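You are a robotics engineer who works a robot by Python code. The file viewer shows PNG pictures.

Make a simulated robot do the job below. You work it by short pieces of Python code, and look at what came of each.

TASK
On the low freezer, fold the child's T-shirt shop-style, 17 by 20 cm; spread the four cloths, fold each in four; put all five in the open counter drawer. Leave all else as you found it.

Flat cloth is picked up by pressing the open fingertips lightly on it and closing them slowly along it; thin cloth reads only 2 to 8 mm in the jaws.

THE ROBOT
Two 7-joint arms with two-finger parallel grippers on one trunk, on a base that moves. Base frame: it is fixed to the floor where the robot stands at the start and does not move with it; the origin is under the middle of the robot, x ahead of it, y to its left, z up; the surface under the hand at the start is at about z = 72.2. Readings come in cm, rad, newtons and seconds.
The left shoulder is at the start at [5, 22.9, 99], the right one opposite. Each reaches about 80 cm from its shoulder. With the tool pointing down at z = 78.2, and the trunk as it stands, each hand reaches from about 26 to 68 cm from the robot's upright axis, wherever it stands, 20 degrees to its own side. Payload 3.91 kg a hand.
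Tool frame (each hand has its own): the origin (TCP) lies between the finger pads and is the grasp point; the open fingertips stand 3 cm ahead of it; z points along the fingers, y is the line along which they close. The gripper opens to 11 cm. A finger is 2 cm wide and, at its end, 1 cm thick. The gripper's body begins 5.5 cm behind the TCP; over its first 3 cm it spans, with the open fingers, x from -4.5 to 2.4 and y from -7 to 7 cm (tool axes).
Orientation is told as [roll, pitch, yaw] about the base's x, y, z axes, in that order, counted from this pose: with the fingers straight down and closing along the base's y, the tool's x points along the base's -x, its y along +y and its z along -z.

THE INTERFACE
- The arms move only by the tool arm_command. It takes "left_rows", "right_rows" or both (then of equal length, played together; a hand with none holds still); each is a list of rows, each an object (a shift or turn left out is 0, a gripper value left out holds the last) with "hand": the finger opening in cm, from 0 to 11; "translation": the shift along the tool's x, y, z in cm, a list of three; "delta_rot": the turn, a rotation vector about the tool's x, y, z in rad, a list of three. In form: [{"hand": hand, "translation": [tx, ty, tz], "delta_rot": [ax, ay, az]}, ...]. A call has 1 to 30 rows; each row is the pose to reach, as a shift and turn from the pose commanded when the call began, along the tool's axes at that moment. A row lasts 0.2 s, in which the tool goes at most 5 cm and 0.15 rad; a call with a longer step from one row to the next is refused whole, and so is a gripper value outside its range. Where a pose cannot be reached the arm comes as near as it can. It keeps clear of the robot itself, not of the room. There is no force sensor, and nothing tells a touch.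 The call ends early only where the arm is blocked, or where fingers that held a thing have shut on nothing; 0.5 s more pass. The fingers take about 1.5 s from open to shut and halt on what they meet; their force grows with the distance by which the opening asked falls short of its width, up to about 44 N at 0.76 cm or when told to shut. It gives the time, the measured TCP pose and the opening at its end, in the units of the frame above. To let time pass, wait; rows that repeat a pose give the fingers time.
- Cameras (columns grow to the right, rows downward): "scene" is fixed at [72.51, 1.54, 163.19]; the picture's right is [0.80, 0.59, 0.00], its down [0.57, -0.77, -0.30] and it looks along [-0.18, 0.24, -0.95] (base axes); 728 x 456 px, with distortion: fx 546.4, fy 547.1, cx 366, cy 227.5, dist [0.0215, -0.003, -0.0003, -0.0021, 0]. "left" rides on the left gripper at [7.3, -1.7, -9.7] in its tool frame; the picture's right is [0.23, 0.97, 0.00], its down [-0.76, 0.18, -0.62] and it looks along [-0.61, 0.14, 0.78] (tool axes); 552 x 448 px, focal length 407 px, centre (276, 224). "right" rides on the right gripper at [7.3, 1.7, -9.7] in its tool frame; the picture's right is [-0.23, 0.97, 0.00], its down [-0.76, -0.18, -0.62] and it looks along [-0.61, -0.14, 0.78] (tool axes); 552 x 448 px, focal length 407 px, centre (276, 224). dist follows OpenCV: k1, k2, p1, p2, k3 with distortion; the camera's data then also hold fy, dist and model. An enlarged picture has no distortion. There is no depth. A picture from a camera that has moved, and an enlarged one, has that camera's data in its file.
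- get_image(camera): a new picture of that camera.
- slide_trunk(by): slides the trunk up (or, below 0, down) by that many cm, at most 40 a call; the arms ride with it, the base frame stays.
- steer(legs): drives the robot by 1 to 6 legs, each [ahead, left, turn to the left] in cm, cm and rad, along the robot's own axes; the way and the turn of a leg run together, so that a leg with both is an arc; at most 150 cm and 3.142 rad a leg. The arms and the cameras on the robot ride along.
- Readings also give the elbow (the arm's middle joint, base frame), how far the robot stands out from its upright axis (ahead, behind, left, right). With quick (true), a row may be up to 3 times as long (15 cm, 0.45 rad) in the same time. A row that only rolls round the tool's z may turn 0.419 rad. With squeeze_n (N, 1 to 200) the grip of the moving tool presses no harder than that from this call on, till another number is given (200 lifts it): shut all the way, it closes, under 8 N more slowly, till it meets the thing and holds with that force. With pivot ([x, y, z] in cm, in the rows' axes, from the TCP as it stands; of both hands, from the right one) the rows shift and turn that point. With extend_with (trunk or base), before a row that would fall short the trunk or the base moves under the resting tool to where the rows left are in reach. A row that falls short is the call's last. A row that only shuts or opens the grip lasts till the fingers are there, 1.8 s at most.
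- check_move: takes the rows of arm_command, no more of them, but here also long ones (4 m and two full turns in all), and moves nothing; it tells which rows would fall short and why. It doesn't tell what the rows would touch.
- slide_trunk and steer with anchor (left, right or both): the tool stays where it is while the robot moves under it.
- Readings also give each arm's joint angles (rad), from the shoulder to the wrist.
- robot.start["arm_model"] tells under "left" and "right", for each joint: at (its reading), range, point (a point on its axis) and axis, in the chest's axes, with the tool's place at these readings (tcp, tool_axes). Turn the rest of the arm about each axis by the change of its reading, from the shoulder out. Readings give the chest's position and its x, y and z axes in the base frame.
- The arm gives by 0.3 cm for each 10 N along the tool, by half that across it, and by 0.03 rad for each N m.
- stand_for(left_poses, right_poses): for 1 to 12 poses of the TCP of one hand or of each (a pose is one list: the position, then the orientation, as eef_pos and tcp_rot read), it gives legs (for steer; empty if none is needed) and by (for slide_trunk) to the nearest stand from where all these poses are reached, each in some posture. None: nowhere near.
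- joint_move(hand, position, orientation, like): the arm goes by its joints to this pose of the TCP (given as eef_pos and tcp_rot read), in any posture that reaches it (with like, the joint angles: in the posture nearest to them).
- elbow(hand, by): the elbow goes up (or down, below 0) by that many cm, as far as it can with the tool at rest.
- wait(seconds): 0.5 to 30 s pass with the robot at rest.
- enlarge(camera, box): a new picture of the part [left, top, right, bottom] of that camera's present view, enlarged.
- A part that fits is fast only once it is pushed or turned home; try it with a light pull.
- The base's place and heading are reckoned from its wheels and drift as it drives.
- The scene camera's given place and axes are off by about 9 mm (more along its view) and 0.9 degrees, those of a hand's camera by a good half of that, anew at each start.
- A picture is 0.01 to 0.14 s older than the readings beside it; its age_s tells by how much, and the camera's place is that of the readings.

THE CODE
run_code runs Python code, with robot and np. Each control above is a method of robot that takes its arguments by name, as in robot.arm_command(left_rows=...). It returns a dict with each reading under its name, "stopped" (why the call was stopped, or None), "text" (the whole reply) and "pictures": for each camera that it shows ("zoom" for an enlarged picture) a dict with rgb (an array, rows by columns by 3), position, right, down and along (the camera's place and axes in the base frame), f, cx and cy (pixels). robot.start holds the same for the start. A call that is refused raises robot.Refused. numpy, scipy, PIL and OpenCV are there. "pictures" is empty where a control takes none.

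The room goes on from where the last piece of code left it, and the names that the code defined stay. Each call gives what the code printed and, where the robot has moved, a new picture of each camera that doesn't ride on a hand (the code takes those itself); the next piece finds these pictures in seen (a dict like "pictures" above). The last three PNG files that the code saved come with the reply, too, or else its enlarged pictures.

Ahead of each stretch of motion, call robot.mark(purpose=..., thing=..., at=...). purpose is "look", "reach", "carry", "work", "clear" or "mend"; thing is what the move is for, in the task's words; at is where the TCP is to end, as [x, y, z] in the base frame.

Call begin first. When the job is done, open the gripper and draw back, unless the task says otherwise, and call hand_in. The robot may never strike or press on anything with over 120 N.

Request:
begin()

```text
The code runs in /workdir/runs/start0.
time: 0.0
left_eef_pos: [34.28, 39.85, 88.47]
left_tcp_rot: [0.005, -0.009, -0.002]
left_gripper_width: 11.0
left_joint angles: [2.328, 1.508, -2.063, 2.066, 1.728, -1.777, 0.56]
left_elbow: [8.29, 53.71, 100.89]
right_eef_pos: [45.91, 1.13, 92.59]
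right_tcp_rot: [0.002, 0.006, 0.002]
right_gripper_width: 11.0
right_joint angles: [1.82, 0.176, -1.504, 1.403, -1.339, 1.717, -1.892]
right_elbow: [34.9, -26.43, 106.8]
trunk travel left (down, up): [-21.0, 29.3]
robot x, y, heading: [-0.33, -0.03, 0.002]
stands out: [51.0, 30.0, 60.0, 32.0]
chest position: [0.01, -0.01, 99.01]
chest axes: [[1.0, 0.0, 0.0], [0.0, 1.0, 0.0], [0.0, 0.0, 1.0]]
at 0 s; pictures: scene
```

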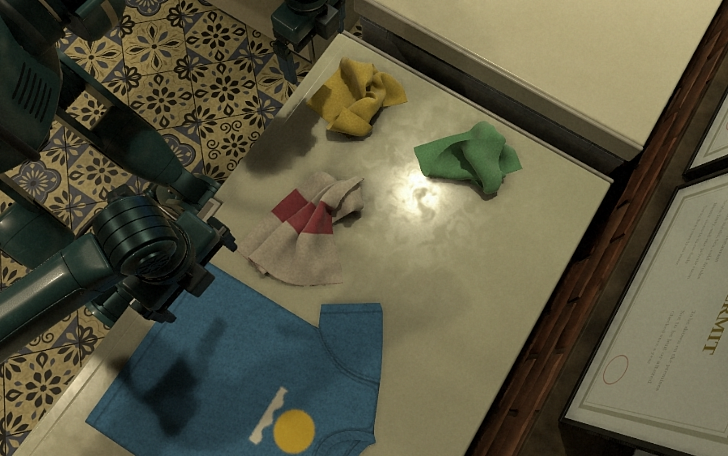

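```python
from PIL import Image
print(robot.start.keys())
for k,v in robot.start.items():
    if k not in('pictures',): print(k, v)
def save(p,name):
    Image.fromarray(p['rgb']).save(name)
P={}
for c in ['scene','left','right']:
    r=robot.get_image(camera=c)
    p=r['pictures'][c]; P[c]=p
    print(c,{k:v for k,v in p.items() if k!='rgb'})
    save(p,c+'.png')
```

```text
dict_keys(['stopped', 'text', 'time', 'left_eef_pos', 'left_tcp_rot', 'left_gripper_width', 'left_joint angles', 'left_elbow', 'right_eef_pos', 'right_tcp_rot', 'right_gripper_width', 'right_joint angles', 'right_elbow', 'trunk travel left (down, up)', 'robot x, y, heading', 'stands out', 'chest position', 'chest axes', 'pictures', 'arm_model'])
stopped None
text time: 0.0
left_eef_pos: [34.28, 39.85, 88.47]
left_tcp_rot: [0.005, -0.009, -0.002]
left_gripper_width: 11.0
left_joint angles: [2.328, 1.508, -2.063, 2.066, 1.728, -1.777, 0.56]
left_elbow: [8.29, 53.71, 100.89]
right_eef_pos: [45.91, 1.13, 92.59]
right_tcp_rot: [0.002, 0.006, 0.002]
right_gripper_width: 11.0
right_joint angles: [1.82, 0.176, -1.504, 1.403, -1.339, 1.717, -1.892]
right_elbow: [34.9, -26.43, 106.8]
trunk travel left (down, up): [-21.0, 29.3]
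robot x, y, heading: [-0.33, -0.03, 0.002]
stands out: [51.0, 30.0, 60.0, 32.0]
chest position: [0.01, -0.01, 99.01]
chest axes: [[1.0, 0.0, 0.0], [0.0, 1.0, 0.0], [0.0, 0.0, 1.0]]
time 0.0
left_eef_pos [34.28, 39.85, 88.47]
left_tcp_rot [0.005, -0.009, -0.002]
left_gripper_width 11.0
left_joint angles [2.328, 1.508, -2.063, 2.066, 1.728, -1.777, 0.56]
left_elbow [8.29, 53.71, 100.89]
right_eef_pos [45.91, 1.13, 92.59]
right_tcp_rot [0.002, 0.006, 0.002]
right_gripper_width 11.0
right_joint angles [1.82, 0.176, -1.504, 1.403, -1.339, 1.717, -1.892]
right_elbow [34.9, -26.43, 106.8]
trunk travel left (down, up) [-21.0, 29.3]
robot x, y, heading [-0.33, -0.03, 0.002]
stands out [51.0, 30.0, 60.0, 32.0]
chest position [0.01, -0.01, 99.01]
chest axes [[1.0, 0.0, 0.0], [0.0, 1.0, 0.0], [0.0, 0.0, 1.0]]
arm_model {'left': {'at': [2.32775, 1.50884, -2.06263, 2.0663, 1.72823, -1.77744, 0.56043], 'range': [[-1.15192, 2.96706], [-0.40143, 2.56563], [-2.56563, 2.56563], [0.03491, 2.51327], [-2.86234, 2.86234], [-2.00713, 2.00713], [-3.00197, 3.00197]], 'point': [[5.0, 16.46, 0.0], [5.0, 22.9, 0.0], [5.42, 32.18, 0.4], [8.32, 53.73, 1.84], [17.25, 50.42, 4.17], [34.11, 39.76, 8.44], [34.16, 39.78, 2.94]], 'axis': [[0.0, -1.0, 0.0], [-0.6868, 0.0, 0.7269], [-0.045, -0.9981, -0.0426], [0.2627, 0.0293, -0.9644], [-0.8265, 0.5226, -0.2093], [-0.533, -0.8461, -0.0082], [-0.0079, -0.0047, 1.0]], 'slides': [False, False, False, False, False, False, False], 'tcp': [34.26, 39.85, -10.56], 'tool_axes': [[-1.0, 0.0017, -0.0079], [0.0016, 1.0, 0.0047], [0.0079, 0.0047, -1.0]]}, 'right': {'at': [1.8202, 0.17698, -1.50517, 1.40324, -1.33832, 1.71758, -1.89124], 'range': [[-1.15192, 2.96706], [-0.40143, 2.56563], [-2.56563, 2.56563], [0.03491, 2.51327], [-2.86234, 2.86234], [-2.00713, 2.00713], [-3.00197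, 3.00197]], 'point': [[5.0, -16.46, 0.0], [5.0, -22.9, 0.0], [13.87, -24.54, 2.26], [34.88, -26.39, 7.75], [39.69, -18.05, 9.59], [46.04, 1.11, 12.57], [46.0, 1.12, 7.07]], 'axis': [[0.0, -1.0, 0.0], [0.2469, 0.0, -0.969], [0.9539, -0.176, 0.243], [-0.2575, -0.0646, 0.9641], [0.311, 0.9391, 0.146], [-0.9496, 0.3134, 0.0063], [-0.0061, 0.0017, -1.0]], 'slides': [False, False, False, False, False, False, False], 'tcp': [45.92, 1.14, -6.43], 'tool_axes': [[-1.0, -0.0017, 0.0061], [-0.0017, 1.0, 0.0017], [-0.0061, 0.0017, -1.0]]}}
scene {'position': array([ 72.51,   1.54, 163.19]), 'right': array([0.8047, 0.5937, 0.    ]), 'down': array([ 0.5656, -0.7666, -0.3041]), 'along': array([-0.1806,  0.2447, -0.9526]), 'f': 546.4, 'cx': 366.0, 'cy': 227.5, 'fy': 547.1, 'dist': array([ 0.0215, -0.003 , -0.0003, -0.0021,  0.    ]), 'model': 'radial', 'age_s': 0.083}
left {'position': array([26.9 , 38.08, 98.1 ]), 'right': array([-0.224 ,  0.9746,  0.0027]), 'down': array([0.7567, 0.1722, 0.6307]), 'along': array([ 0.6142,  0.1433, -0.776 ]), 'f': 407.3, 'cx': 276.0, 'cy': 224.0, 'age_s': 0.067}
right {'position': array([ 38.74,   2.76, 102.36]), 'right': array([2.274e-01, 9.738e-01, 7.000e-04]), 'down': array([ 0.7649, -0.179 ,  0.6188]), 'along': array([ 0.6027, -0.1401, -0.7856]), 'f': 407.3, 'cx': 276.0, 'cy': 224.0, 'age_s': 0.091}
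at 0 s; pictures: scene.png, left.png, right.png
```

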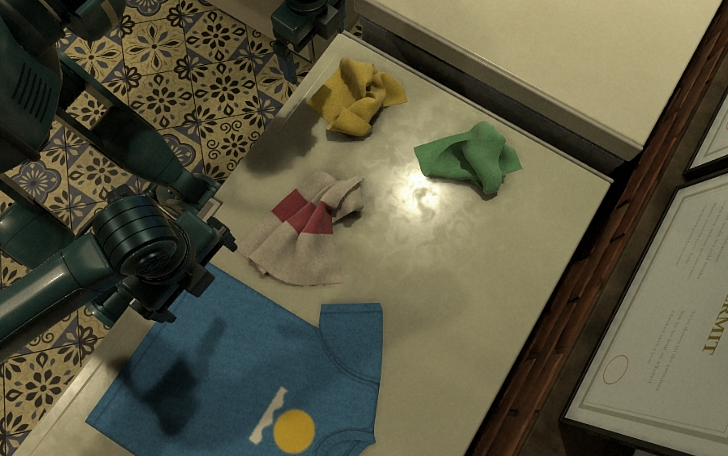

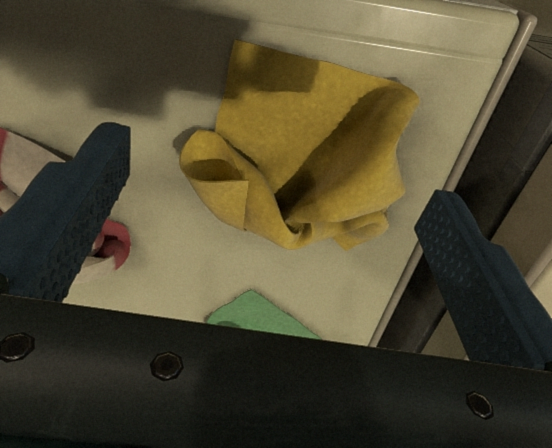

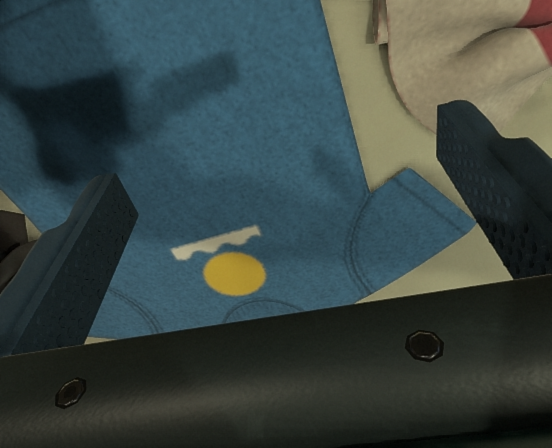

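```python
import cv2
from scipy.spatial.transform import Rotation as Rot
ZT=72.2
def proj(p,X):
    X=np.asarray(X,float); d=X-p['position']
    x=d@p['right']; y=d@p['down']; z=d@p['along']
    x=x/z; y=y/z
    if 'dist' in p and p['dist'] is not None:
        k1,k2,p1,p2,k3=p['dist']; r2=x*x+y*y
        s=1+k1*r2+k2*r2*r2+k3*r2**3
        x,y=x*s+2*p1*x*y+p2*(r2+2*x*x), y*s+p1*(r2+2*y*y)+2*p2*x*y
    u=p['f']*x+p['cx']; v=p.get('fy',p['f'])*y+p['cy']
    return np.stack([np.where(z>0,u,-1e4),np.where(z>0,v,-1e4)],-1)
def ray(p,u,v):
    x=(u-p['cx'])/p['f']; y=(v-p['cy'])/p.get('fy',p['f'])
    if 'dist' in p and p['dist'] is not None:
        K=np.array([[p['f'],0,p['cx']],[0,p.get('fy',p['f']),p['cy']],[0,0,1]])
        x,y=cv2.undistortPoints(np.array([[[u,v]]],float),K,np.array(p['dist']))[0,0]
    d=p['along']+x*p['right']+y*p['down']
    return d/np.linalg.norm(d)
def bp(p,u,v,z=None):
    z=ZT if z is None else z
    d=ray(p,u,v); t=(z-p['position'][2])/d[2]
    return p['position']+t*d
def ortho(p,xr=(20,110),yr=(-60,70),s=8,z=None,grid=10,gain=1.3):
    # picture: up = +x, left = +y
    z=ZT if z is None else z
    H=int((xr[1]-xr[0])*s); W=int((yr[1]-yr[0])*s)
    xs=xr[1]-(np.arange(H)+.5)/s; ys=yr[1]-(np.arange(W)+.5)/s
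    X=np.stack(np.broadcast_arrays(xs[:,None],ys[None,:],z),-1)
    uv=proj(p,X).astype(np.float32)
    im=cv2.remap(p['rgb'],uv[...,0],uv[...,1],cv2.INTER_CUBIC)
    im=np.clip(im.astype(float)*gain,0,255).astype(np.uint8)
    if grid:
        ov=im.copy()
        for x in np.arange(np.ceil(xr[0]/grid)*grid,xr[1]+.01,grid):
            r=int((xr[1]-x)*s); cv2.line(ov,(0,r),(W,r),(255,255,255),1)
        for y in np.arange(np.ceil(yr[0]/grid)*grid,yr[1]+.01,grid):
            c=int((yr[1]-y)*s); cv2.line(ov,(c,0),(c,H),(255,255,255),1)
        im=cv2.addWeighted(im,.75,ov,.25,0)
        for x in np.arange(np.ceil(xr[0]/grid)*grid,xr[1]+.01,grid):
            r=int((xr[1]-x)*s); cv2.putText(im,'%g'%x,(2,r-2),0,.4,(255,255,0),1)
        for y in np.arange(np.ceil(yr[0]/grid)*grid,yr[1]+.01,grid):
            c=int((yr[1]-y)*s); cv2.putText(im,'%g'%y,(c+2,12),0,.4,(0,255,255),1)
    return im
def sv(im,n): Image.fromarray(im).save(n)
for c in P: sv(ortho(P[c]),'o_'+c+'.png')
```

```text
at 0 s; pictures: o_scene.png, o_left.png, o_right.png
```

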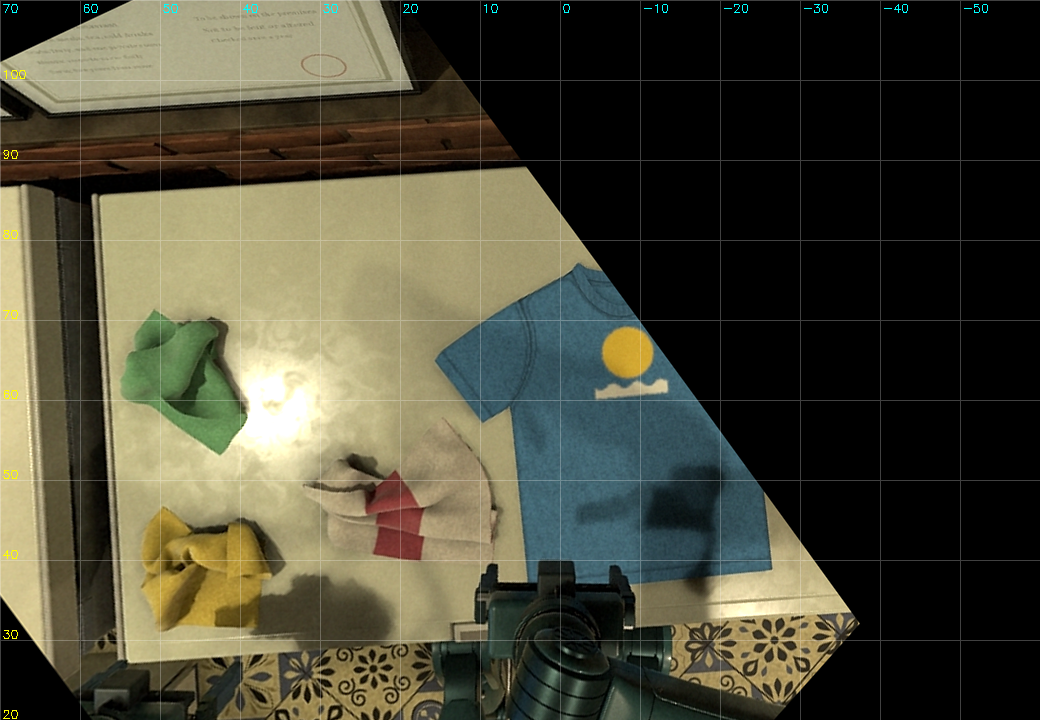

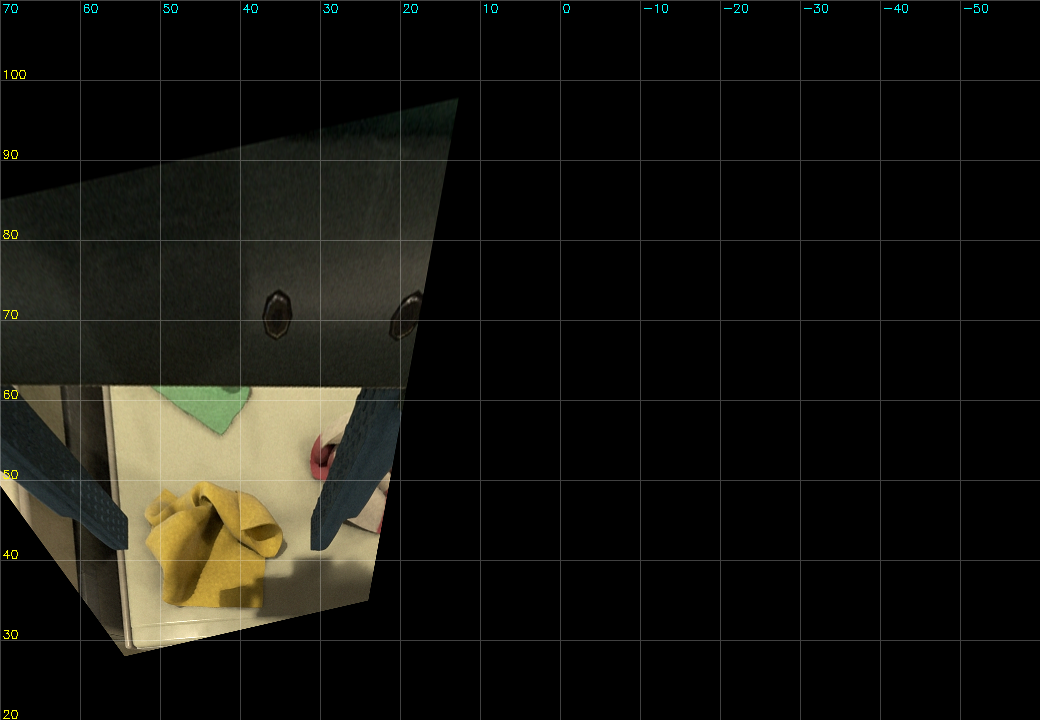

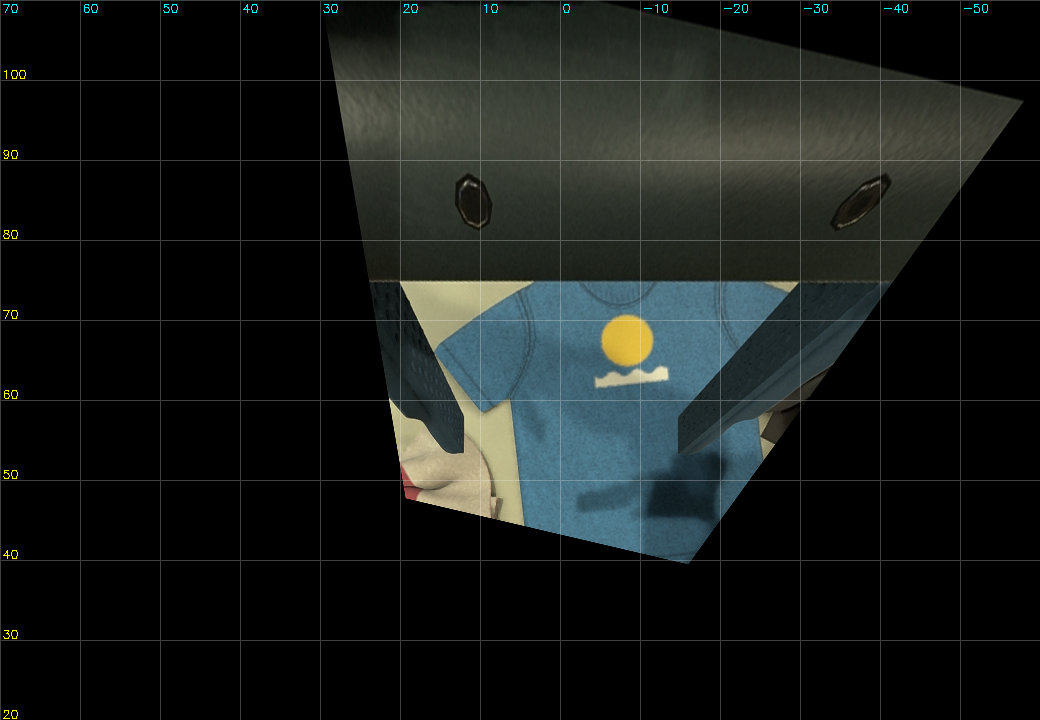

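```python
def zoom(c,box,n):
    r=robot.enlarge(camera=c,box=box); p=r['pictures']['zoom']; 
    im=np.clip(p['rgb'].astype(float)*1.4,0,255).astype(np.uint8); sv(im,n); return p
z1=zoom('scene',[160,0,440,150],'z1.png')
z2=zoom('scene',[220,290,440,456],'z2.png')
z3=zoom('right',[0,170,330,380],'z3.png')
print(z1['rgb'].shape)
```

```text
(453, 728, 3)
at 0 s; pictures: z1.png, z2.png, z3.png
```

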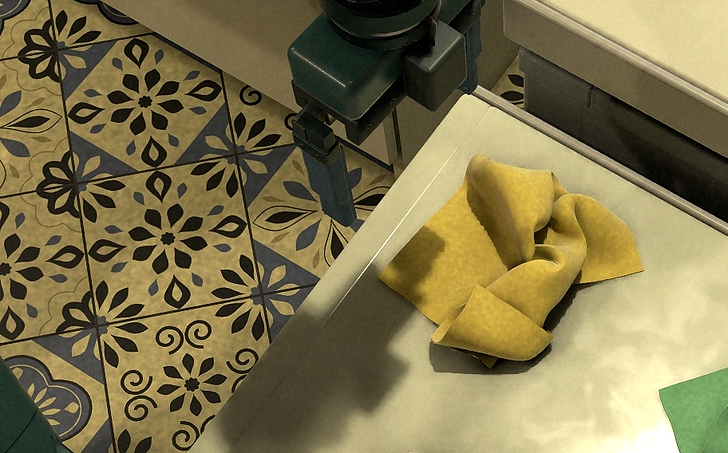

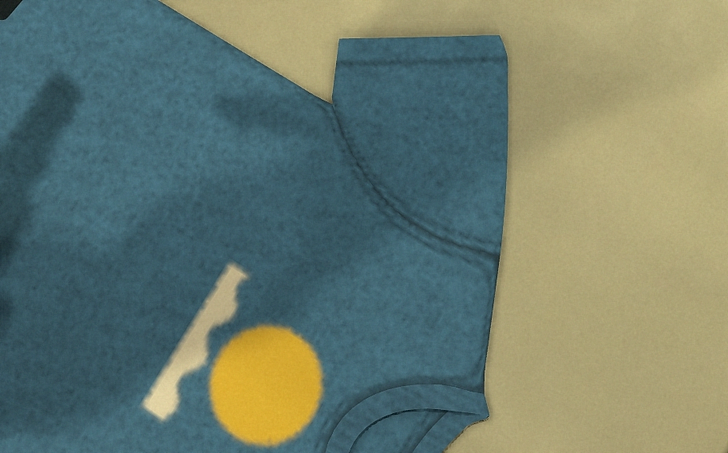

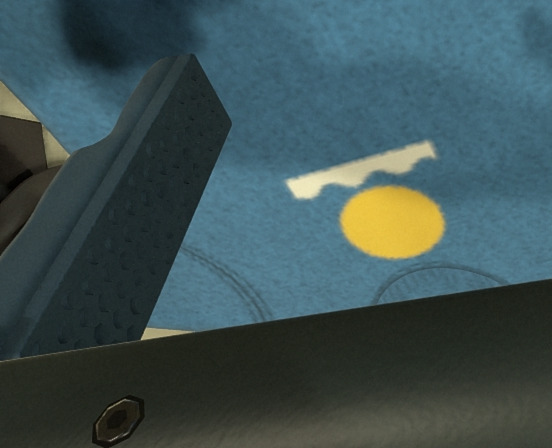

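```python
from scipy.spatial.transform import Slerp
from scipy.interpolate import PchipInterpolator
R0=np.diag([-1.,1,-1])
def rpy2R(r): return Rot.from_euler('xyz',r).as_matrix()@R0
def R2rpy(R): return Rot.from_matrix(R@R0).as_euler('xyz')
def RR(roll=0,pitch=0,yaw=0): return rpy2R(np.radians([roll,pitch,yaw]))
S=dict(robot.start)
def meas(h): return np.array(S[h+'_eef_pos'],float), rpy2R(S[h+'_tcp_rot'])
CMD={h:list(meas(h)) for h in('left','right')}
GR={'left':11.,'right':11.}
def upd(r):
    for k,v in r.items():
        if k not in('pictures','text'): S[k]=v
def sync(h=None):
    for k in ([h] if h else ['left','right']): CMD[k]=list(meas(k))
def rows_of(h,poses):
    p0,Rc=CMD[h]; out=[]
    for p,R,g in poses:
        d={'translation':[float(v) for v in Rc.T@(p-p0)],'delta_rot':[float(v) for v in Rot.from_matrix(Rc.T@R).as_rotvec()]}
        if g is not None: d['hand']=float(np.clip(g,0,11))
        out.append(d)
    return out
def status():
    for h in('left','right'):
        p,R=meas(h)
        print(' ',h,'pos',np.round(p,2),'rpy',np.round(np.degrees(R2rpy(R)),1),'w',S[h+'_gripper_width'],'err',np.round(p-CMD[h][0],2),'aerr %.3f'%Rot.from_matrix(R@CMD[h][1].T).magnitude(),'elb',S[h+'_elbow'])
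    print('  t',S['time'],'chest',S['chest position'],'base',S['robot x, y, heading'])
def play(L=None,Rr=None,quiet=False,**kw):
    n=len(L) if L else len(Rr)
    for i in range(0,n,30):
        a={}
        if L: a['left_rows']=rows_of('left',L[i:i+30])
        if Rr: a['right_rows']=rows_of('right',Rr[i:i+30])
        r=robot.arm_command(**a,**kw); upd(r)
        for h,T in(('left',L),('right',Rr)):
            if T:
                q=T[i:i+30]; CMD[h]=[q[-1][0].copy(),q[-1][1].copy()]
                gs=[g for _,_,g in q if g is not None]
                if gs: GR[h]=gs[-1]
        if r['stopped']:
            print('STOPPED',r['stopped']); print(r['text']); sync(); status(); return r
    globals()['LAST']=r
    if not quiet: status()
    return r
def curve(h,wps,N=200,start=None):
    # wps: list of (pos,R or None,grip or None); smooth curve through them; param = waypoint index
    p0,Rc=CMD[h] if start is None else start[:2]
    ps=[np.array(p0,float)];Rs=[Rc];gs=[GR[h] if start is None else start[2]]
    for w in wps:
        ps.append(ps[-1] if w[0] is None else np.array(w[0],float))
        Rs.append(Rs[-1] if len(w)<2 or w[1] is None else w[1])
        gs.append(gs[-1] if len(w)<3 or w[2] is None else w[2])
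    return np.array(ps),Rs,np.array(gs)
def plan(Lw=None,Rw=None,v=3.5,w=0.12,ease=True,start=None):
    C={h:curve(h,W,start=None if start is None else start[h]) for h,W in(('left',Lw),('right',Rw)) if W}
    K=len(next(iter(C.values()))[0])
    seg=np.zeros(K-1)
    for ps,Rs,gs in C.values():
        assert len(ps)==K
        for i in range(K-1):
            seg[i]=max(seg[i],np.linalg.norm(ps[i+1]-ps[i])/v,Rot.from_matrix(Rs[i].T@Rs[i+1]).magnitude()/w,abs(gs[i+1]-gs[i])/1.6,1e-2)
    T=np.r_[0,np.cumsum(seg)]
    n=max(1,int(np.ceil(T[-1]+(1 if ease else 0))))
    while True:
        u=np.arange(1,n+1)/n
        if ease and n>2:
            a=min(.5,1.5/n); vv=1/(1-a)
            u=np.where(u<a,vv*u*u/(2*a),np.where(u>1-a,1-vv*(1-u)**2/(2*a),vv*(u-a/2)))
        t=np.clip(u*T[-1],0,T[-1]); out={}; ok=True
        for h,(ps,Rs,gs) in C.items():
            pp=PchipInterpolator(T,ps)(t); rr=Slerp(T,Rot.from_matrix(np.array(Rs)))(t); gg=np.interp(t,T,gs)
            chg=np.ptp(gs)>1e-6
            out[h]=[(pp[i],rr[i].as_matrix(),gg[i] if chg else None) for i in range(n)]
            pa=np.vstack([ps[0],pp]); ra=Rot.from_matrix(np.array([Rs[0]]+[x[1] for x in out[h]]))
            if np.linalg.norm(np.diff(pa,axis=0),axis=1).max()>min(4.9,v*1.35) or (ra[:-1].inv()*ra[1:]).magnitude().max()>0.148: ok=False
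        if ok: return out.get('left'),out.get('right')
        n+=1
def chk(L=None,Rr=None):
    n=len(L) if L else len(Rr); idx=np.unique(np.round(np.linspace(0,n-1,min(n,30))).astype(int))
    a={}
    if L: a['left_rows']=rows_of('left',[L[i] for i in idx])
    if Rr: a['right_rows']=rows_of('right',[Rr[i] for i in idx])
    r=robot.check_move(**a); return r['text']
def go(Lw=None,Rw=None,v=3.5,w=0.12,ease=True,quiet=False,**kw):
    L,Rr=plan(Lw,Rw,v,w,ease); return play(L,Rr,quiet=quiet,**kw)
HIST=[]
def snap(cams=('scene','left','right'),tag=''):
    out={}
    for c in cams:
        r=robot.get_image(camera=c); p=dict(r['pictures'][c]); p['cam']=c; p['tag']=tag
        if c!='scene': p['tcp']=meas(c)
        p['base']=S['robot x, y, heading']
        HIST.append(p); out[c]=p
    return out
for c in P:
    P[c]=dict(P[c]); P[c]['cam']=c; P[c]['tag']='start'; P[c]['base']=S['robot x, y, heading']
    if c!='scene': P[c]['tcp']=meas(c)
    HIST.append(P[c])
L,Rr=plan([((34,10,106),RR(0,8,0))],[((36,-32,110),RR(0,8,0))])
print(len(L),chk(L,Rr))
```

```text
13 every row is in reach
at 0 s; pictures: scene
```

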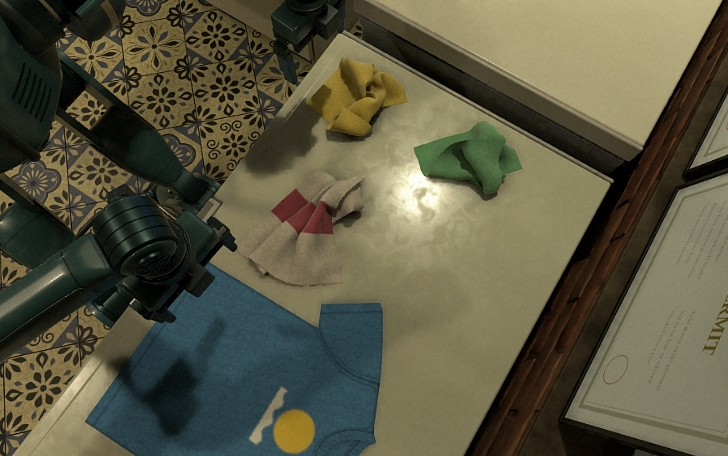

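```python
robot.mark(purpose='look',thing="child's T-shirt",at=[36,-32,110])
play(L,Rr)
I=snap()
sv(I['right']['rgb'],'r.png'); sv(ortho(I['right'],(20,100),(-80,30)),'o_r.png'); sv(ortho(I['left'],(20,100),(-40,70)),'o_l.png')
```

```text
left pos [ 34.03  10.02 106.01] rpy [ 0.1  8.  -0.1] w 11.0 err [0.03 0.02 0.01] aerr 0.003 elb [23.8, 36.7, 119.5]
  right pos [ 35.97 -32.05 110.01] rpy [0.1 7.9 0.1] w 11.0 err [-0.03 -0.05  0.01] aerr 0.003 elb [14.0, -45.68, 118.11]
  t 3.1 chest [0.01, -0.01, 98.96] base [-0.33, -0.03, 0.002]
at 3 s; pictures: scene, r.png, o_r.png, o_l.png
```

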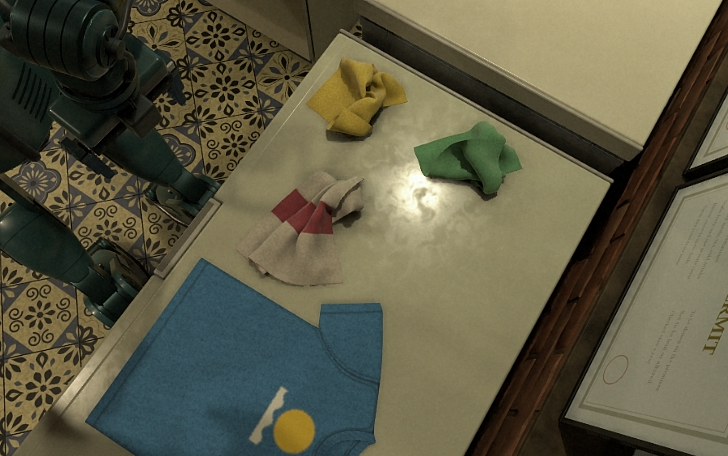

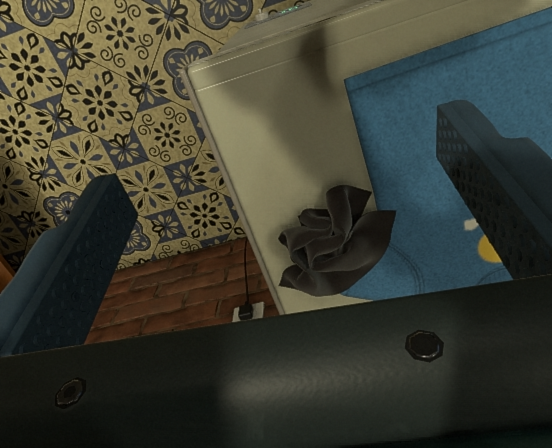

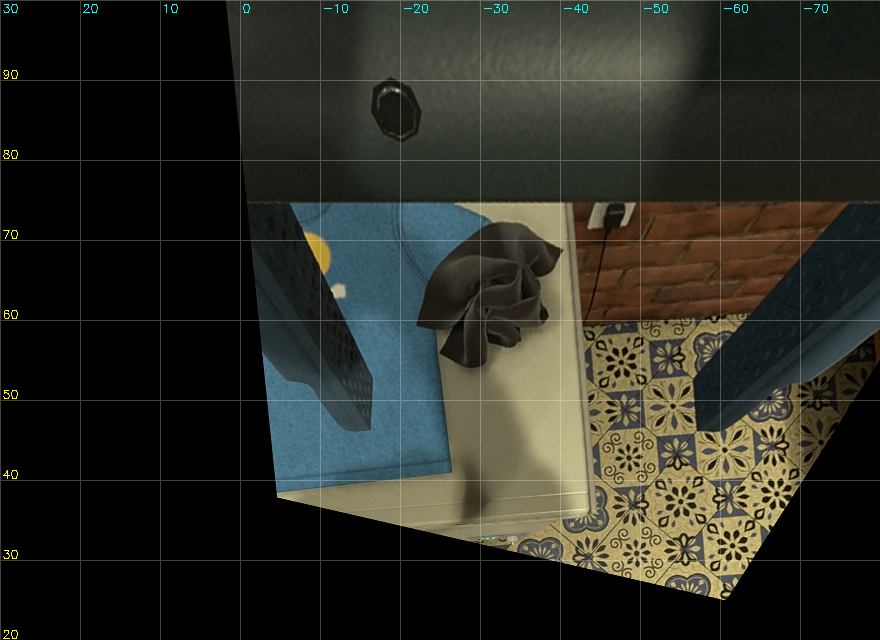

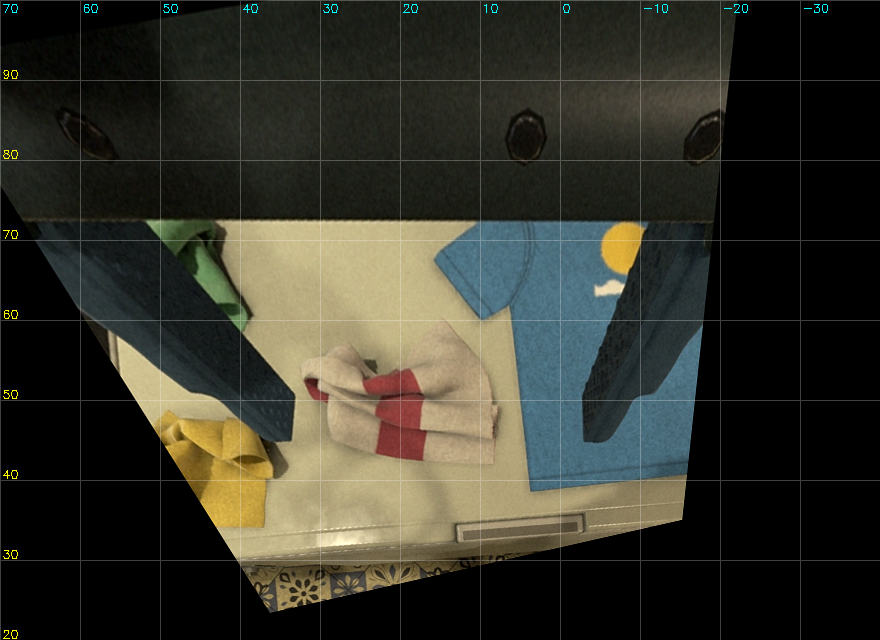

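```python
for i,p in enumerate(HIST): print(i,p['cam'],p['tag'])
feat={'hemL':(38.7,3.7),'hemR':(41,-26.3),'armL':(61,6.2),'slvLo':(59.3,9.7),'slvUp':(66.7,15.7),'barL1':(62.3,-4.3),'barR1':(63.3,-13.5),'str1':(42,8.3),'yel1':(34.1,37),'grn1':(55.7,42.3)}
off={0:(-2,0),3:(-2,0),1:(0,0),2:(-.7,0),4:(.3,0),5:(0,0)}
OBS=[]
tiles=[]
for i,p in enumerate(HIST):
    if i==0: continue
    g=cv2.cvtColor(p['rgb'],cv2.COLOR_RGB2GRAY); row=[]
    for k,(x,y) in feat.items():
        uv=proj(p,[x+off[i][0],y+off[i][1],ZT+.2]); H,W=g.shape
        t=np.zeros((120,120,3),np.uint8)
        if 5<uv[0]<W-5 and 5<uv[1]<H-5:
            c=np.round(uv).astype(int)
            M=np.array([[4,0,60-4*c[0]],[0,4,60-4*c[1]]],float)
            t=np.clip(cv2.warpAffine(p['rgb'],M,(120,120),flags=cv2.INTER_CUBIC)*1.5,0,255).astype(np.uint8)
            cv2.drawMarker(t,(60,60),(255,0,0),0,6,1)
            cv2.putText(t,'%d %s'%(i,k),(1,10),0,.38,(255,255,255),1); cv2.putText(t,'%d,%d'%tuple(c),(1,116),0,.38,(255,255,255),1)
        row.append(t)
    tiles.append(np.hstack(row))
sv(np.vstack(tiles),'t.png')
```

```text
0 scene start
1 left start
2 right start
3 scene 
4 left 
5 right
at 3 s; pictures: t.png
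```

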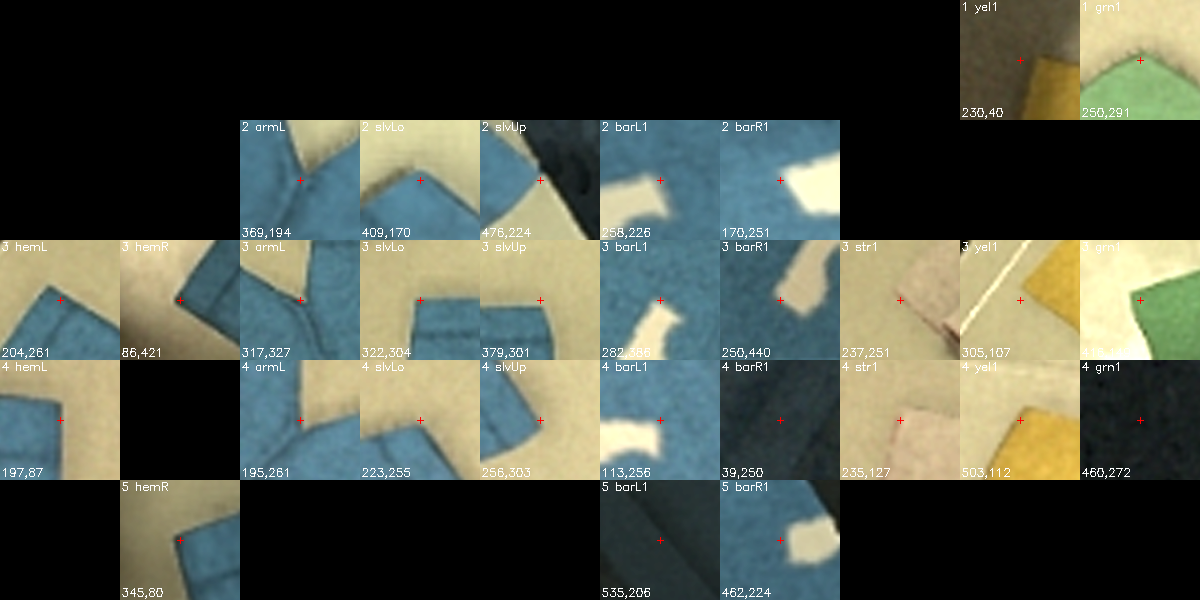

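```python
from scipy.optimize import least_squares
c=np.round(proj(HIST[3],[53.7,42.3,ZT+.2]))
OBS=[(1,'yel1',234,38.75),(1,'grn1',250.75,289),
(2,'armL',370,192.5),(2,'slvLo',408.5,167.3),(2,'slvUp',476.2,223.2),(2,'barL1',257.5,224.5),(2,'barR1',170.25,248.5),
(3,'hemL',201.25,257.25),(3,'hemR',84.5,421.25),(3,'armL',318.25,327.5),(3,'slvLo',320.75,303.5),(3,'slvUp',380.5,302.5),(3,'barL1',282.5,386.5),(3,'barR1',248.75,439.25),(3,'str1',235.25,248.5),(3,'yel1',305.5,103.75),(3,'grn1',c[0]-2.5,c[1]-2),
(4,'hemL',197.5,82.25),(4,'armL',195.25,263),(4,'slvLo',223.25,256),(4,'slvUp',256.25,305),(4,'barL1',113,256.75),(4,'str1',234,127),(4,'yel1',503.5,108.25),
(5,'hemR',343.25,79.25),(5,'barR1',463.5,220.75)]
CAL={k:np.zeros(6) for k in('scene','left','right')}
def corr(p,cal=None,dp=None):
    c=(CAL if cal is None else cal)[p['cam']]
    A=np.stack([p['right'],p['down'],p['along']],1)
    U,_,Vt=np.linalg.svd(A); A=U@Vt
    q=dict(p); q['position']=p['position']+A@c[:3]+(0 if dp is None else dp)
    B=A@Rot.from_rotvec(c[3:]).as_matrix(); q['right'],q['down'],q['along']=B.T
    return q
def bundle(OBS,feat,zprior):
    names=list(feat); ims=sorted({o[0] for o in OBS if HIST[o[0]]['cam']!='scene'})
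    def unpack(x):
        cal={k:x[6*i:6*i+6] for i,k in enumerate(('scene','left','right'))}
        F={n:x[19+3*i:22+3*i] for i,n in enumerate(names)}; o=19+3*len(names)
        D={m:x[o+3*i:o+3*i+3] for i,m in enumerate(ims)}
        return cal,x[18],F,D
    def res(x):
        cal,zt,F,D=unpack(x); r=[]
        Q={m:corr(HIST[m],cal,D.get(m)) for m in {o[0] for o in OBS}}
        for m,n,u,v in OBS: r+=list((proj(Q[m],F[n])-[u,v])/.6)
        for k,(a,b) in dict(scene=(.6,.6),left=(.3,.35),right=(.3,.35)).items(): r+=list(cal[k][:3]/a)+list(cal[k][3:]/np.radians(b))
        r.append((zt-72.2)/.3)
        for n in names:
            dz,s=zprior.get(n,(.3,.08)); r.append((F[n][2]-zt-dz)/s)
        for m in ims: r+=list(D[m]/.15)
        return np.array(r)
    x0=np.r_[np.zeros(18),72.2,np.concatenate([[*feat[n][:2],72.5] for n in names]),np.zeros(3*len(ims))]
    s=least_squares(res,x0,loss='soft_l1'); print('rms px',np.sqrt(np.mean(s.fun[:2*len(OBS)]**2))*.6)
    return unpack(s.x)
cal,zt,F,D=bundle(OBS,feat,{'str1':(.3,.3),'yel1':(.3,.3),'grn1':(.3,.3)})
for k in cal: print(k,np.round(cal[k][:3],2),np.round(np.degrees(cal[k][3:]),2))
print(zt); 
for n in F: print(n,np.round(F[n],2))
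print({k:np.round(v,2) for k,v in D.items()})
CAL.update({k:v.copy() for k,v in cal.items()})
sv(ortho(corr(HIST[3]),(25,95),(-50,62),s=9,z=72.4),'o_s.png')
zp=robot.enlarge(camera='right',box=[255,165,415,315])['pictures']['zoom']; zp=dict(zp); zp['cam']='right'
sv(np.clip(zp['rgb']*2.2,0,255).astype(np.uint8),'z1.png')
sv(ortho(corr(HIST[5]),(45,78),(-48,-12),s=20,z=72.4,grid=5,gain=2),'o_r.png')
```

```text
rms px 0.2387956623334493
scene [0.39 0.04 0.26] [-0.57  0.42 -0.75]
left [-0.02 -0.31 -0.43] [0.34 0.12 0.13]
right [0.09 0.25 0.15] [-0.03 -0.04  0.07]
72.14120867860399
hemL [37.73  3.65 72.43]
hemR [ 41.13 -26.48  72.44]
armL [60.84  6.3  72.43]
slvLo [58.93  9.7  72.49]
slvUp [66.56 15.7  72.44]
barL1 [62.05 -4.32 72.39]
barR1 [ 62.94 -13.4   72.46]
str1 [41.48  8.19 72.8 ]
yel1 [33.32 37.07 72.25]
grn1 [54.49 42.1  72.49]
{1: array([-0.05, -0.05, -0.03]), 2: array([0.26, 0.01, 0.06]), 4: array([-0.02,  0.03,  0.05]), 5: array([-0.09,  0.  , -0.05])}
at 3 s; pictures: o_s.png, z1.png, o_r.png
```

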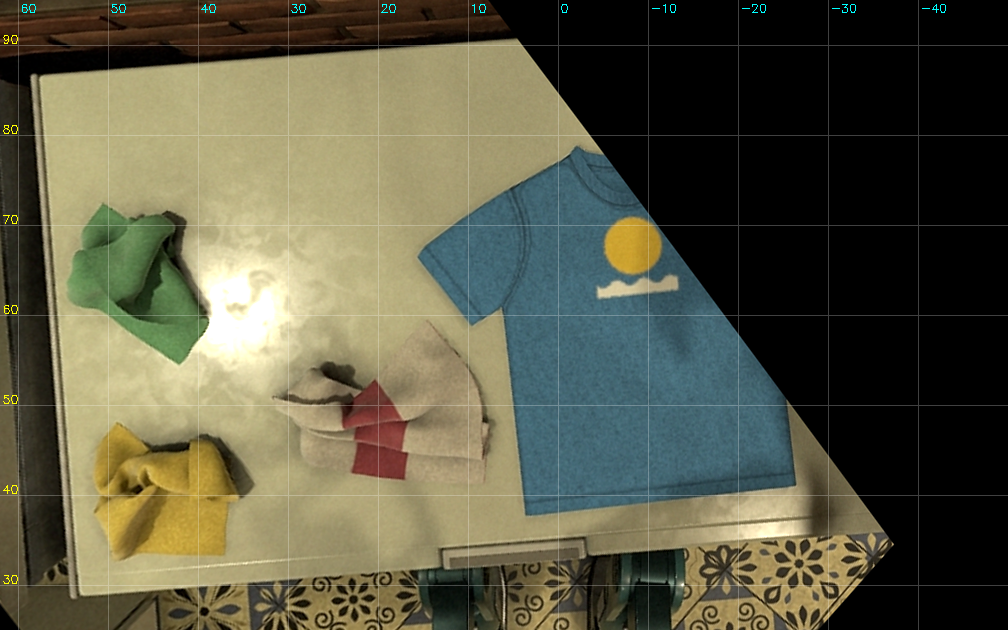

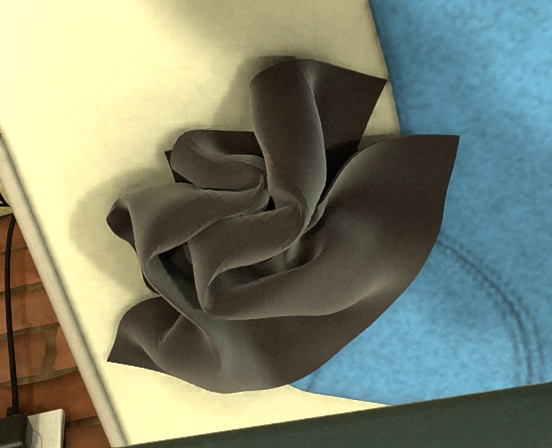

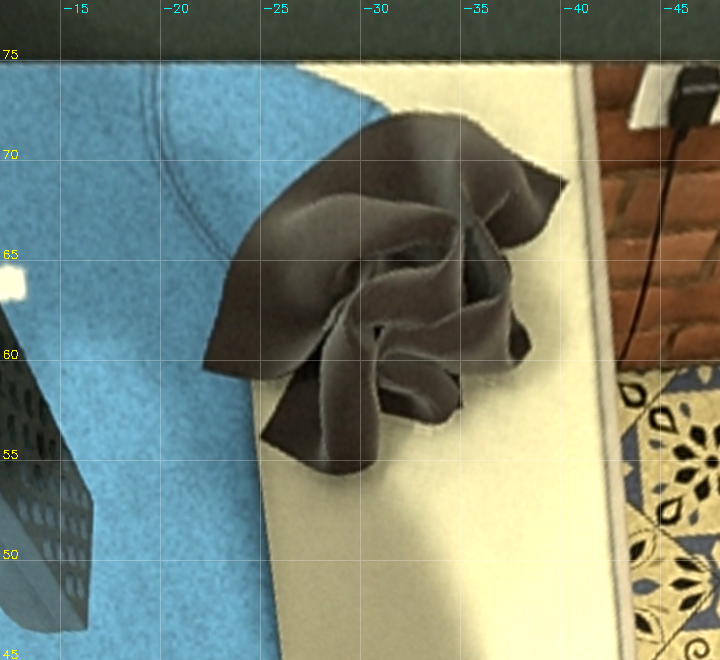

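```python
AM=robot.start['arm_model']
def fk(h,q,chest=None,full=False):
    m=AM[h]; R=np.eye(3); t=np.zeros(3); pts=[]; axs=[]
    for i in range(7):
        a=np.array(m['axis'][i]); a=a/np.linalg.norm(a); p=np.array(m['point'][i])
        pts.append(R@p+t); axs.append(R@a)
        Ri=Rot.from_rotvec(a*(q[i]-m['at'][i])).as_matrix()
        t=R@(p-Ri@p)+t; R=R@Ri
    T=np.array(m['tool_axes']).T; U,_,Vt=np.linalg.svd(T); T=U@Vt
    c=np.array(S['chest position']) if chest is None else np.array(chest)
    if full: return R@np.array(m['tcp'])+t+c,R@T,np.array(pts)+c,np.array(axs)
    return R@np.array(m['tcp'])+t+c,R@T
for h in('left','right'):
    p,R,pts,ax=fk(h,S[h+'_joint angles'],full=True); print(h,np.round(p,2),np.round(np.degrees(R2rpy(R)),1),S[h+'_joint angles'],np.linalg.norm(pts[3]-pts[1]),np.linalg.norm(pts[5]-pts[3]),np.linalg.norm(p-pts[5]))
def tilt(t,az,yaw):
    # fingers lean by t deg toward azimuth az (deg), after yaw
    a=np.radians(az); axis=np.array([np.sin(a),-np.cos(a),0])
    return Rot.from_rotvec(axis*np.radians(t)).as_matrix()@RR(0,0,yaw)
def wristd(h,p,R,chest=(0,0,99)):
    sh=np.array(chest)+[5,22.9 if h=='left' else -22.9,0]
    return np.linalg.norm(np.array(p)-19*R[:,2]-sh)
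print(tilt(30,0,0)[:,2])
def tryp(h,p,R):
    r=robot.check_move(**{h+'_rows':rows_of(h,[(np.array(p,float),R,None)])}); return r['text']
for h,p,R in [('left',(54,-28.5,76),tilt(40,-45,-45)),('left',(54,-28.5,76),tilt(50,-45,-45)),('left',(74.5,1.2,75),tilt(40,6,6)),('left',(74.5,1.2,75),tilt(50,6,6)),('right',(76,-15.8,75),tilt(40,6,6)),('right',(76,-15.8,75),tilt(50,6,6)),('right',(64,25,85),tilt(70,40,40))]:
    print(h,p,round(wristd(h,p,R),1),round(wristd(h,p,R,(0,0,88)),1),tryp(h,p,R))
```

```text
left [ 34.03  10.02 106.01] [ 0.   7.9 -0.1] [2.417, 0.522, -1.777, 1.719, 2.45, -1.756, 1.189] 31.062843841795182 30.064022044956104 19.000805945900375
right [ 35.98 -32.06 110.  ] [0.  7.9 0. ] [2.759, 0.874, -2.246, 1.576, -0.808, 2.011, -2.55] 31.065395265843698 30.06701426886701 19.000402251561347
[ 0.5        0.        -0.8660254]
left (54, -28.5, 76) 59.4 58.9 left hand would fall short: row 1 (row 1: joint 2 at its end (1 is at the shoulder); short by 2.4 cm and 0.052 rad; no clear posture reaches the last pose from here; it does with the base 10.0 cm ahead and 0.0 to the left; it does with the tool turned by [-0.192, -0.192, 0.0] rad about the base axes; with extend_with the robot looks for a place from which the rows are in reach)
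left (54, -28.5, 76) 57.5 56.5 every row is in reach
left (74.5, 1.2, 75) 62.5 61.8 left hand would fall short: row 1 (row 1: the arm is stretched; short by 2.0 cm and 0.035 rad; no clear posture reaches the last pose from here; it does with the base 10.0 cm ahead and 0.0 to the left; with extend_with the robot looks for a place from which the rows are in reach)
left (74.5, 1.2, 75) 60.9 59.7 every row is in reach
right (76, -15.8, 75) 59.9 59.2 every row is in reach
right (76, -15.8, 75) 58.0 56.8 every row is in reach
right (64, 25, 85) 58.6 58.3 every row is in reach
at 3 s; pictures: scene
```

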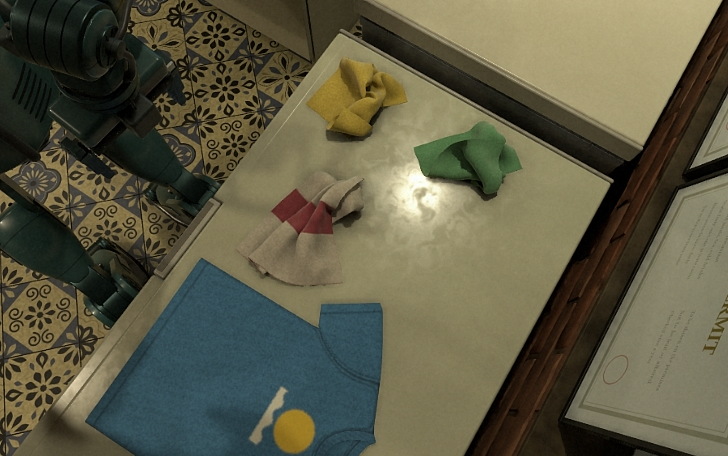

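```python
zoom('scene',[0,100,260,380],'z1.png')
print(S['stands out'])
r=robot.stand_for(left_poses=[[74.5,1.2,75,*R2rpy(tilt(25,6,6))],[55,-28.5,76,0,0,0],[68,27,80,0,-.4,0]],right_poses=[[40.5,-3,75,0,0,0.1],[67,-36,76,*R2rpy(tilt(20,0,90))]])
print(r['text'])
sv(np.clip(I['left']['rgb']*1.4,0,255).astype(np.uint8),'l.png')
```

```text
[44.0, 30.0, 43.0, 53.0]
legs: None
by: None
at 3 s; pictures: scene, z1.png, l.png
```

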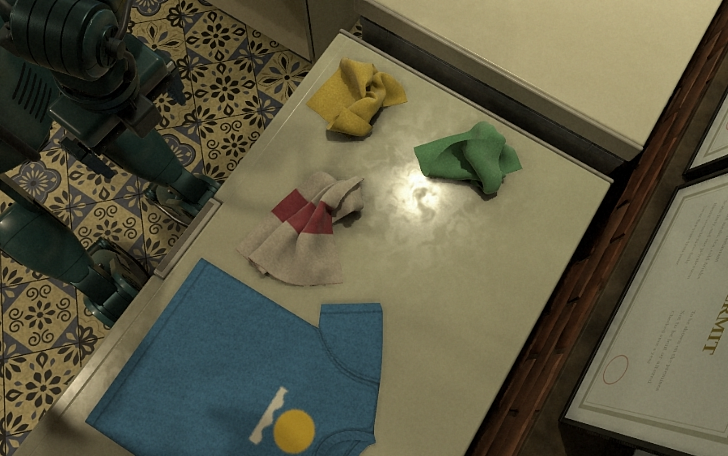

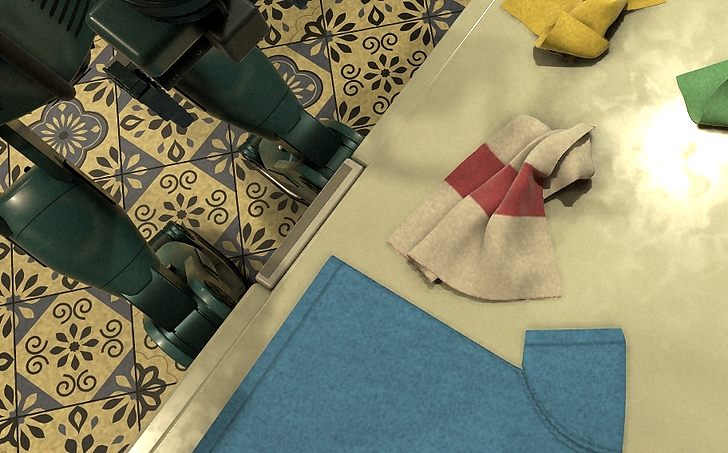

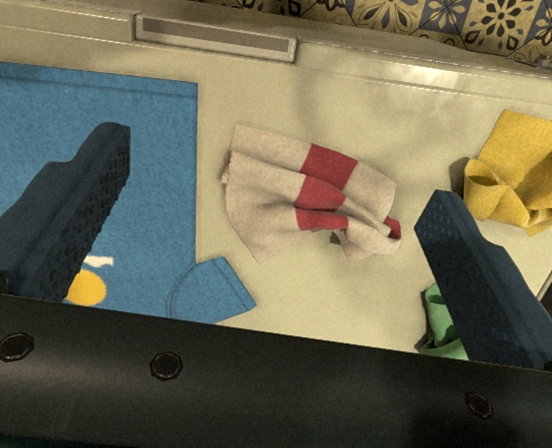

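```python
sc=corr(HIST[3])
for uv in [(33,88),(50,120),(57,75),(20,160),(40,155)]:
    print(uv,[np.round(bp(sc,*uv,z=z),1) for z in(80,95,110)])
for uv in [(135,265),(100,320),(215,185),(165,210)]:
    print(uv,[np.round(bp(sc,*uv,z=z),1) for z in(0,12)])
zoom('scene',[0,0,240,200],'z1.png')
```

```text
(33, 88) [array([-1.5,  8.4, 80. ]), array([12. ,  7.2, 95. ]), array([ 25.4,   6. , 110. ])]
(50, 120) [array([ 5.1,  6. , 80. ]), array([17.4,  5.2, 95. ]), array([ 29.6,   4.5, 110. ])]
(57, 75) [array([-0.2, 12.6, 80. ]), array([13. , 10.7, 95. ]), array([ 26.2,   8.7, 110. ])]
(20, 160) [array([ 6.7, -2. , 80. ]), array([18.6, -1.3, 95. ]), array([ 30.6,  -0.6, 110. ])]
(40, 155) [array([ 8.5,  0.6, 80. ]), array([20.1,  0.8, 95. ]), array([ 31.8,   1. , 110. ])]
(135, 265) [array([-4.5, -8.7,  0. ]), array([ 1.2, -7.9, 12. ])]
(100, 320) [array([ -1. , -26.7,   0. ]), array([  4.5, -24.6,  12. ])]
(215, 185) [array([-2.7, 25.3,  0. ]), array([ 2.9, 23.5, 12. ])]
(165, 210) [array([-9.4,  9.6,  0. ]), array([-3.4,  9. , 12. ])]
at 3 s; pictures: z1.png
```

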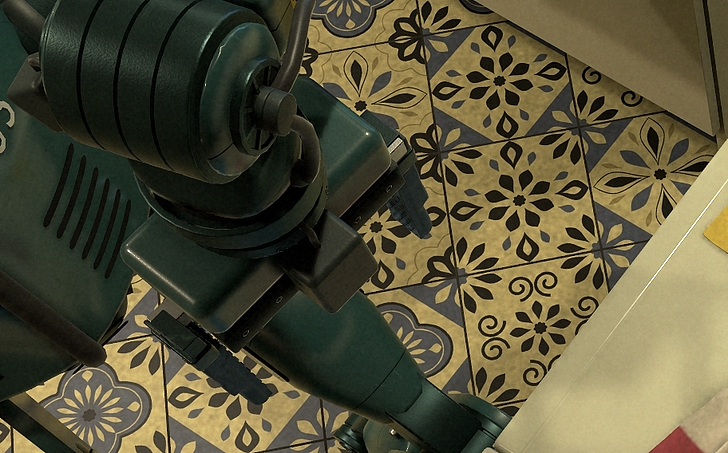

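```python
robot.mark(purpose='reach',thing='brown cloth',at=[41,3,106])
r=robot.steer(legs=[[7.3,-7,0]]); upd(r); sync(); print(r['text'])
I=snap()
sv(ortho(corr(I['right']),(35,85),(-50,-5),s=14,z=72.4,grid=5,gain=1.8),'o_r.png'); sv(ortho(corr(I['left']),(35,85),(-25,50),s=12,z=72.4,grid=5),'o_l.png')
```

```text
time: 6.7
left_eef_pos: [37.85, 6.34, 105.97]
left_tcp_rot: [0.0, 0.138, -0.002]
left_gripper_width: 11.0
left_joint angles: [2.417, 0.524, -1.777, 1.721, 2.45, -1.754, 1.189]
left_elbow: [27.61, 32.99, 119.5]
right_eef_pos: [39.83, -35.66, 110.0]
right_tcp_rot: [-0.002, 0.136, 0.002]
right_gripper_width: 11.0
right_joint angles: [2.758, 0.873, -2.243, 1.578, -0.808, 2.011, -2.548]
right_elbow: [17.89, -49.3, 118.11]
trunk travel left (down, up): [-21.0, 29.3]
robot x, y, heading: [4.17, -3.47, 0.001]
stands out: [44.0, 30.0, 43.0, 53.0]
chest position: [3.84, -3.68, 98.97]
chest axes: [[1.0, 0.0001, 0.0], [-0.0001, 1.0, 0.0], [0.0, 0.0, 1.0]]
stopped in leg 1: the robot was blocked (the scanner: something stands in the base's way); the commanded pose is now the measured one
at 7 s; pictures: scene, o_r.png, o_l.png
```

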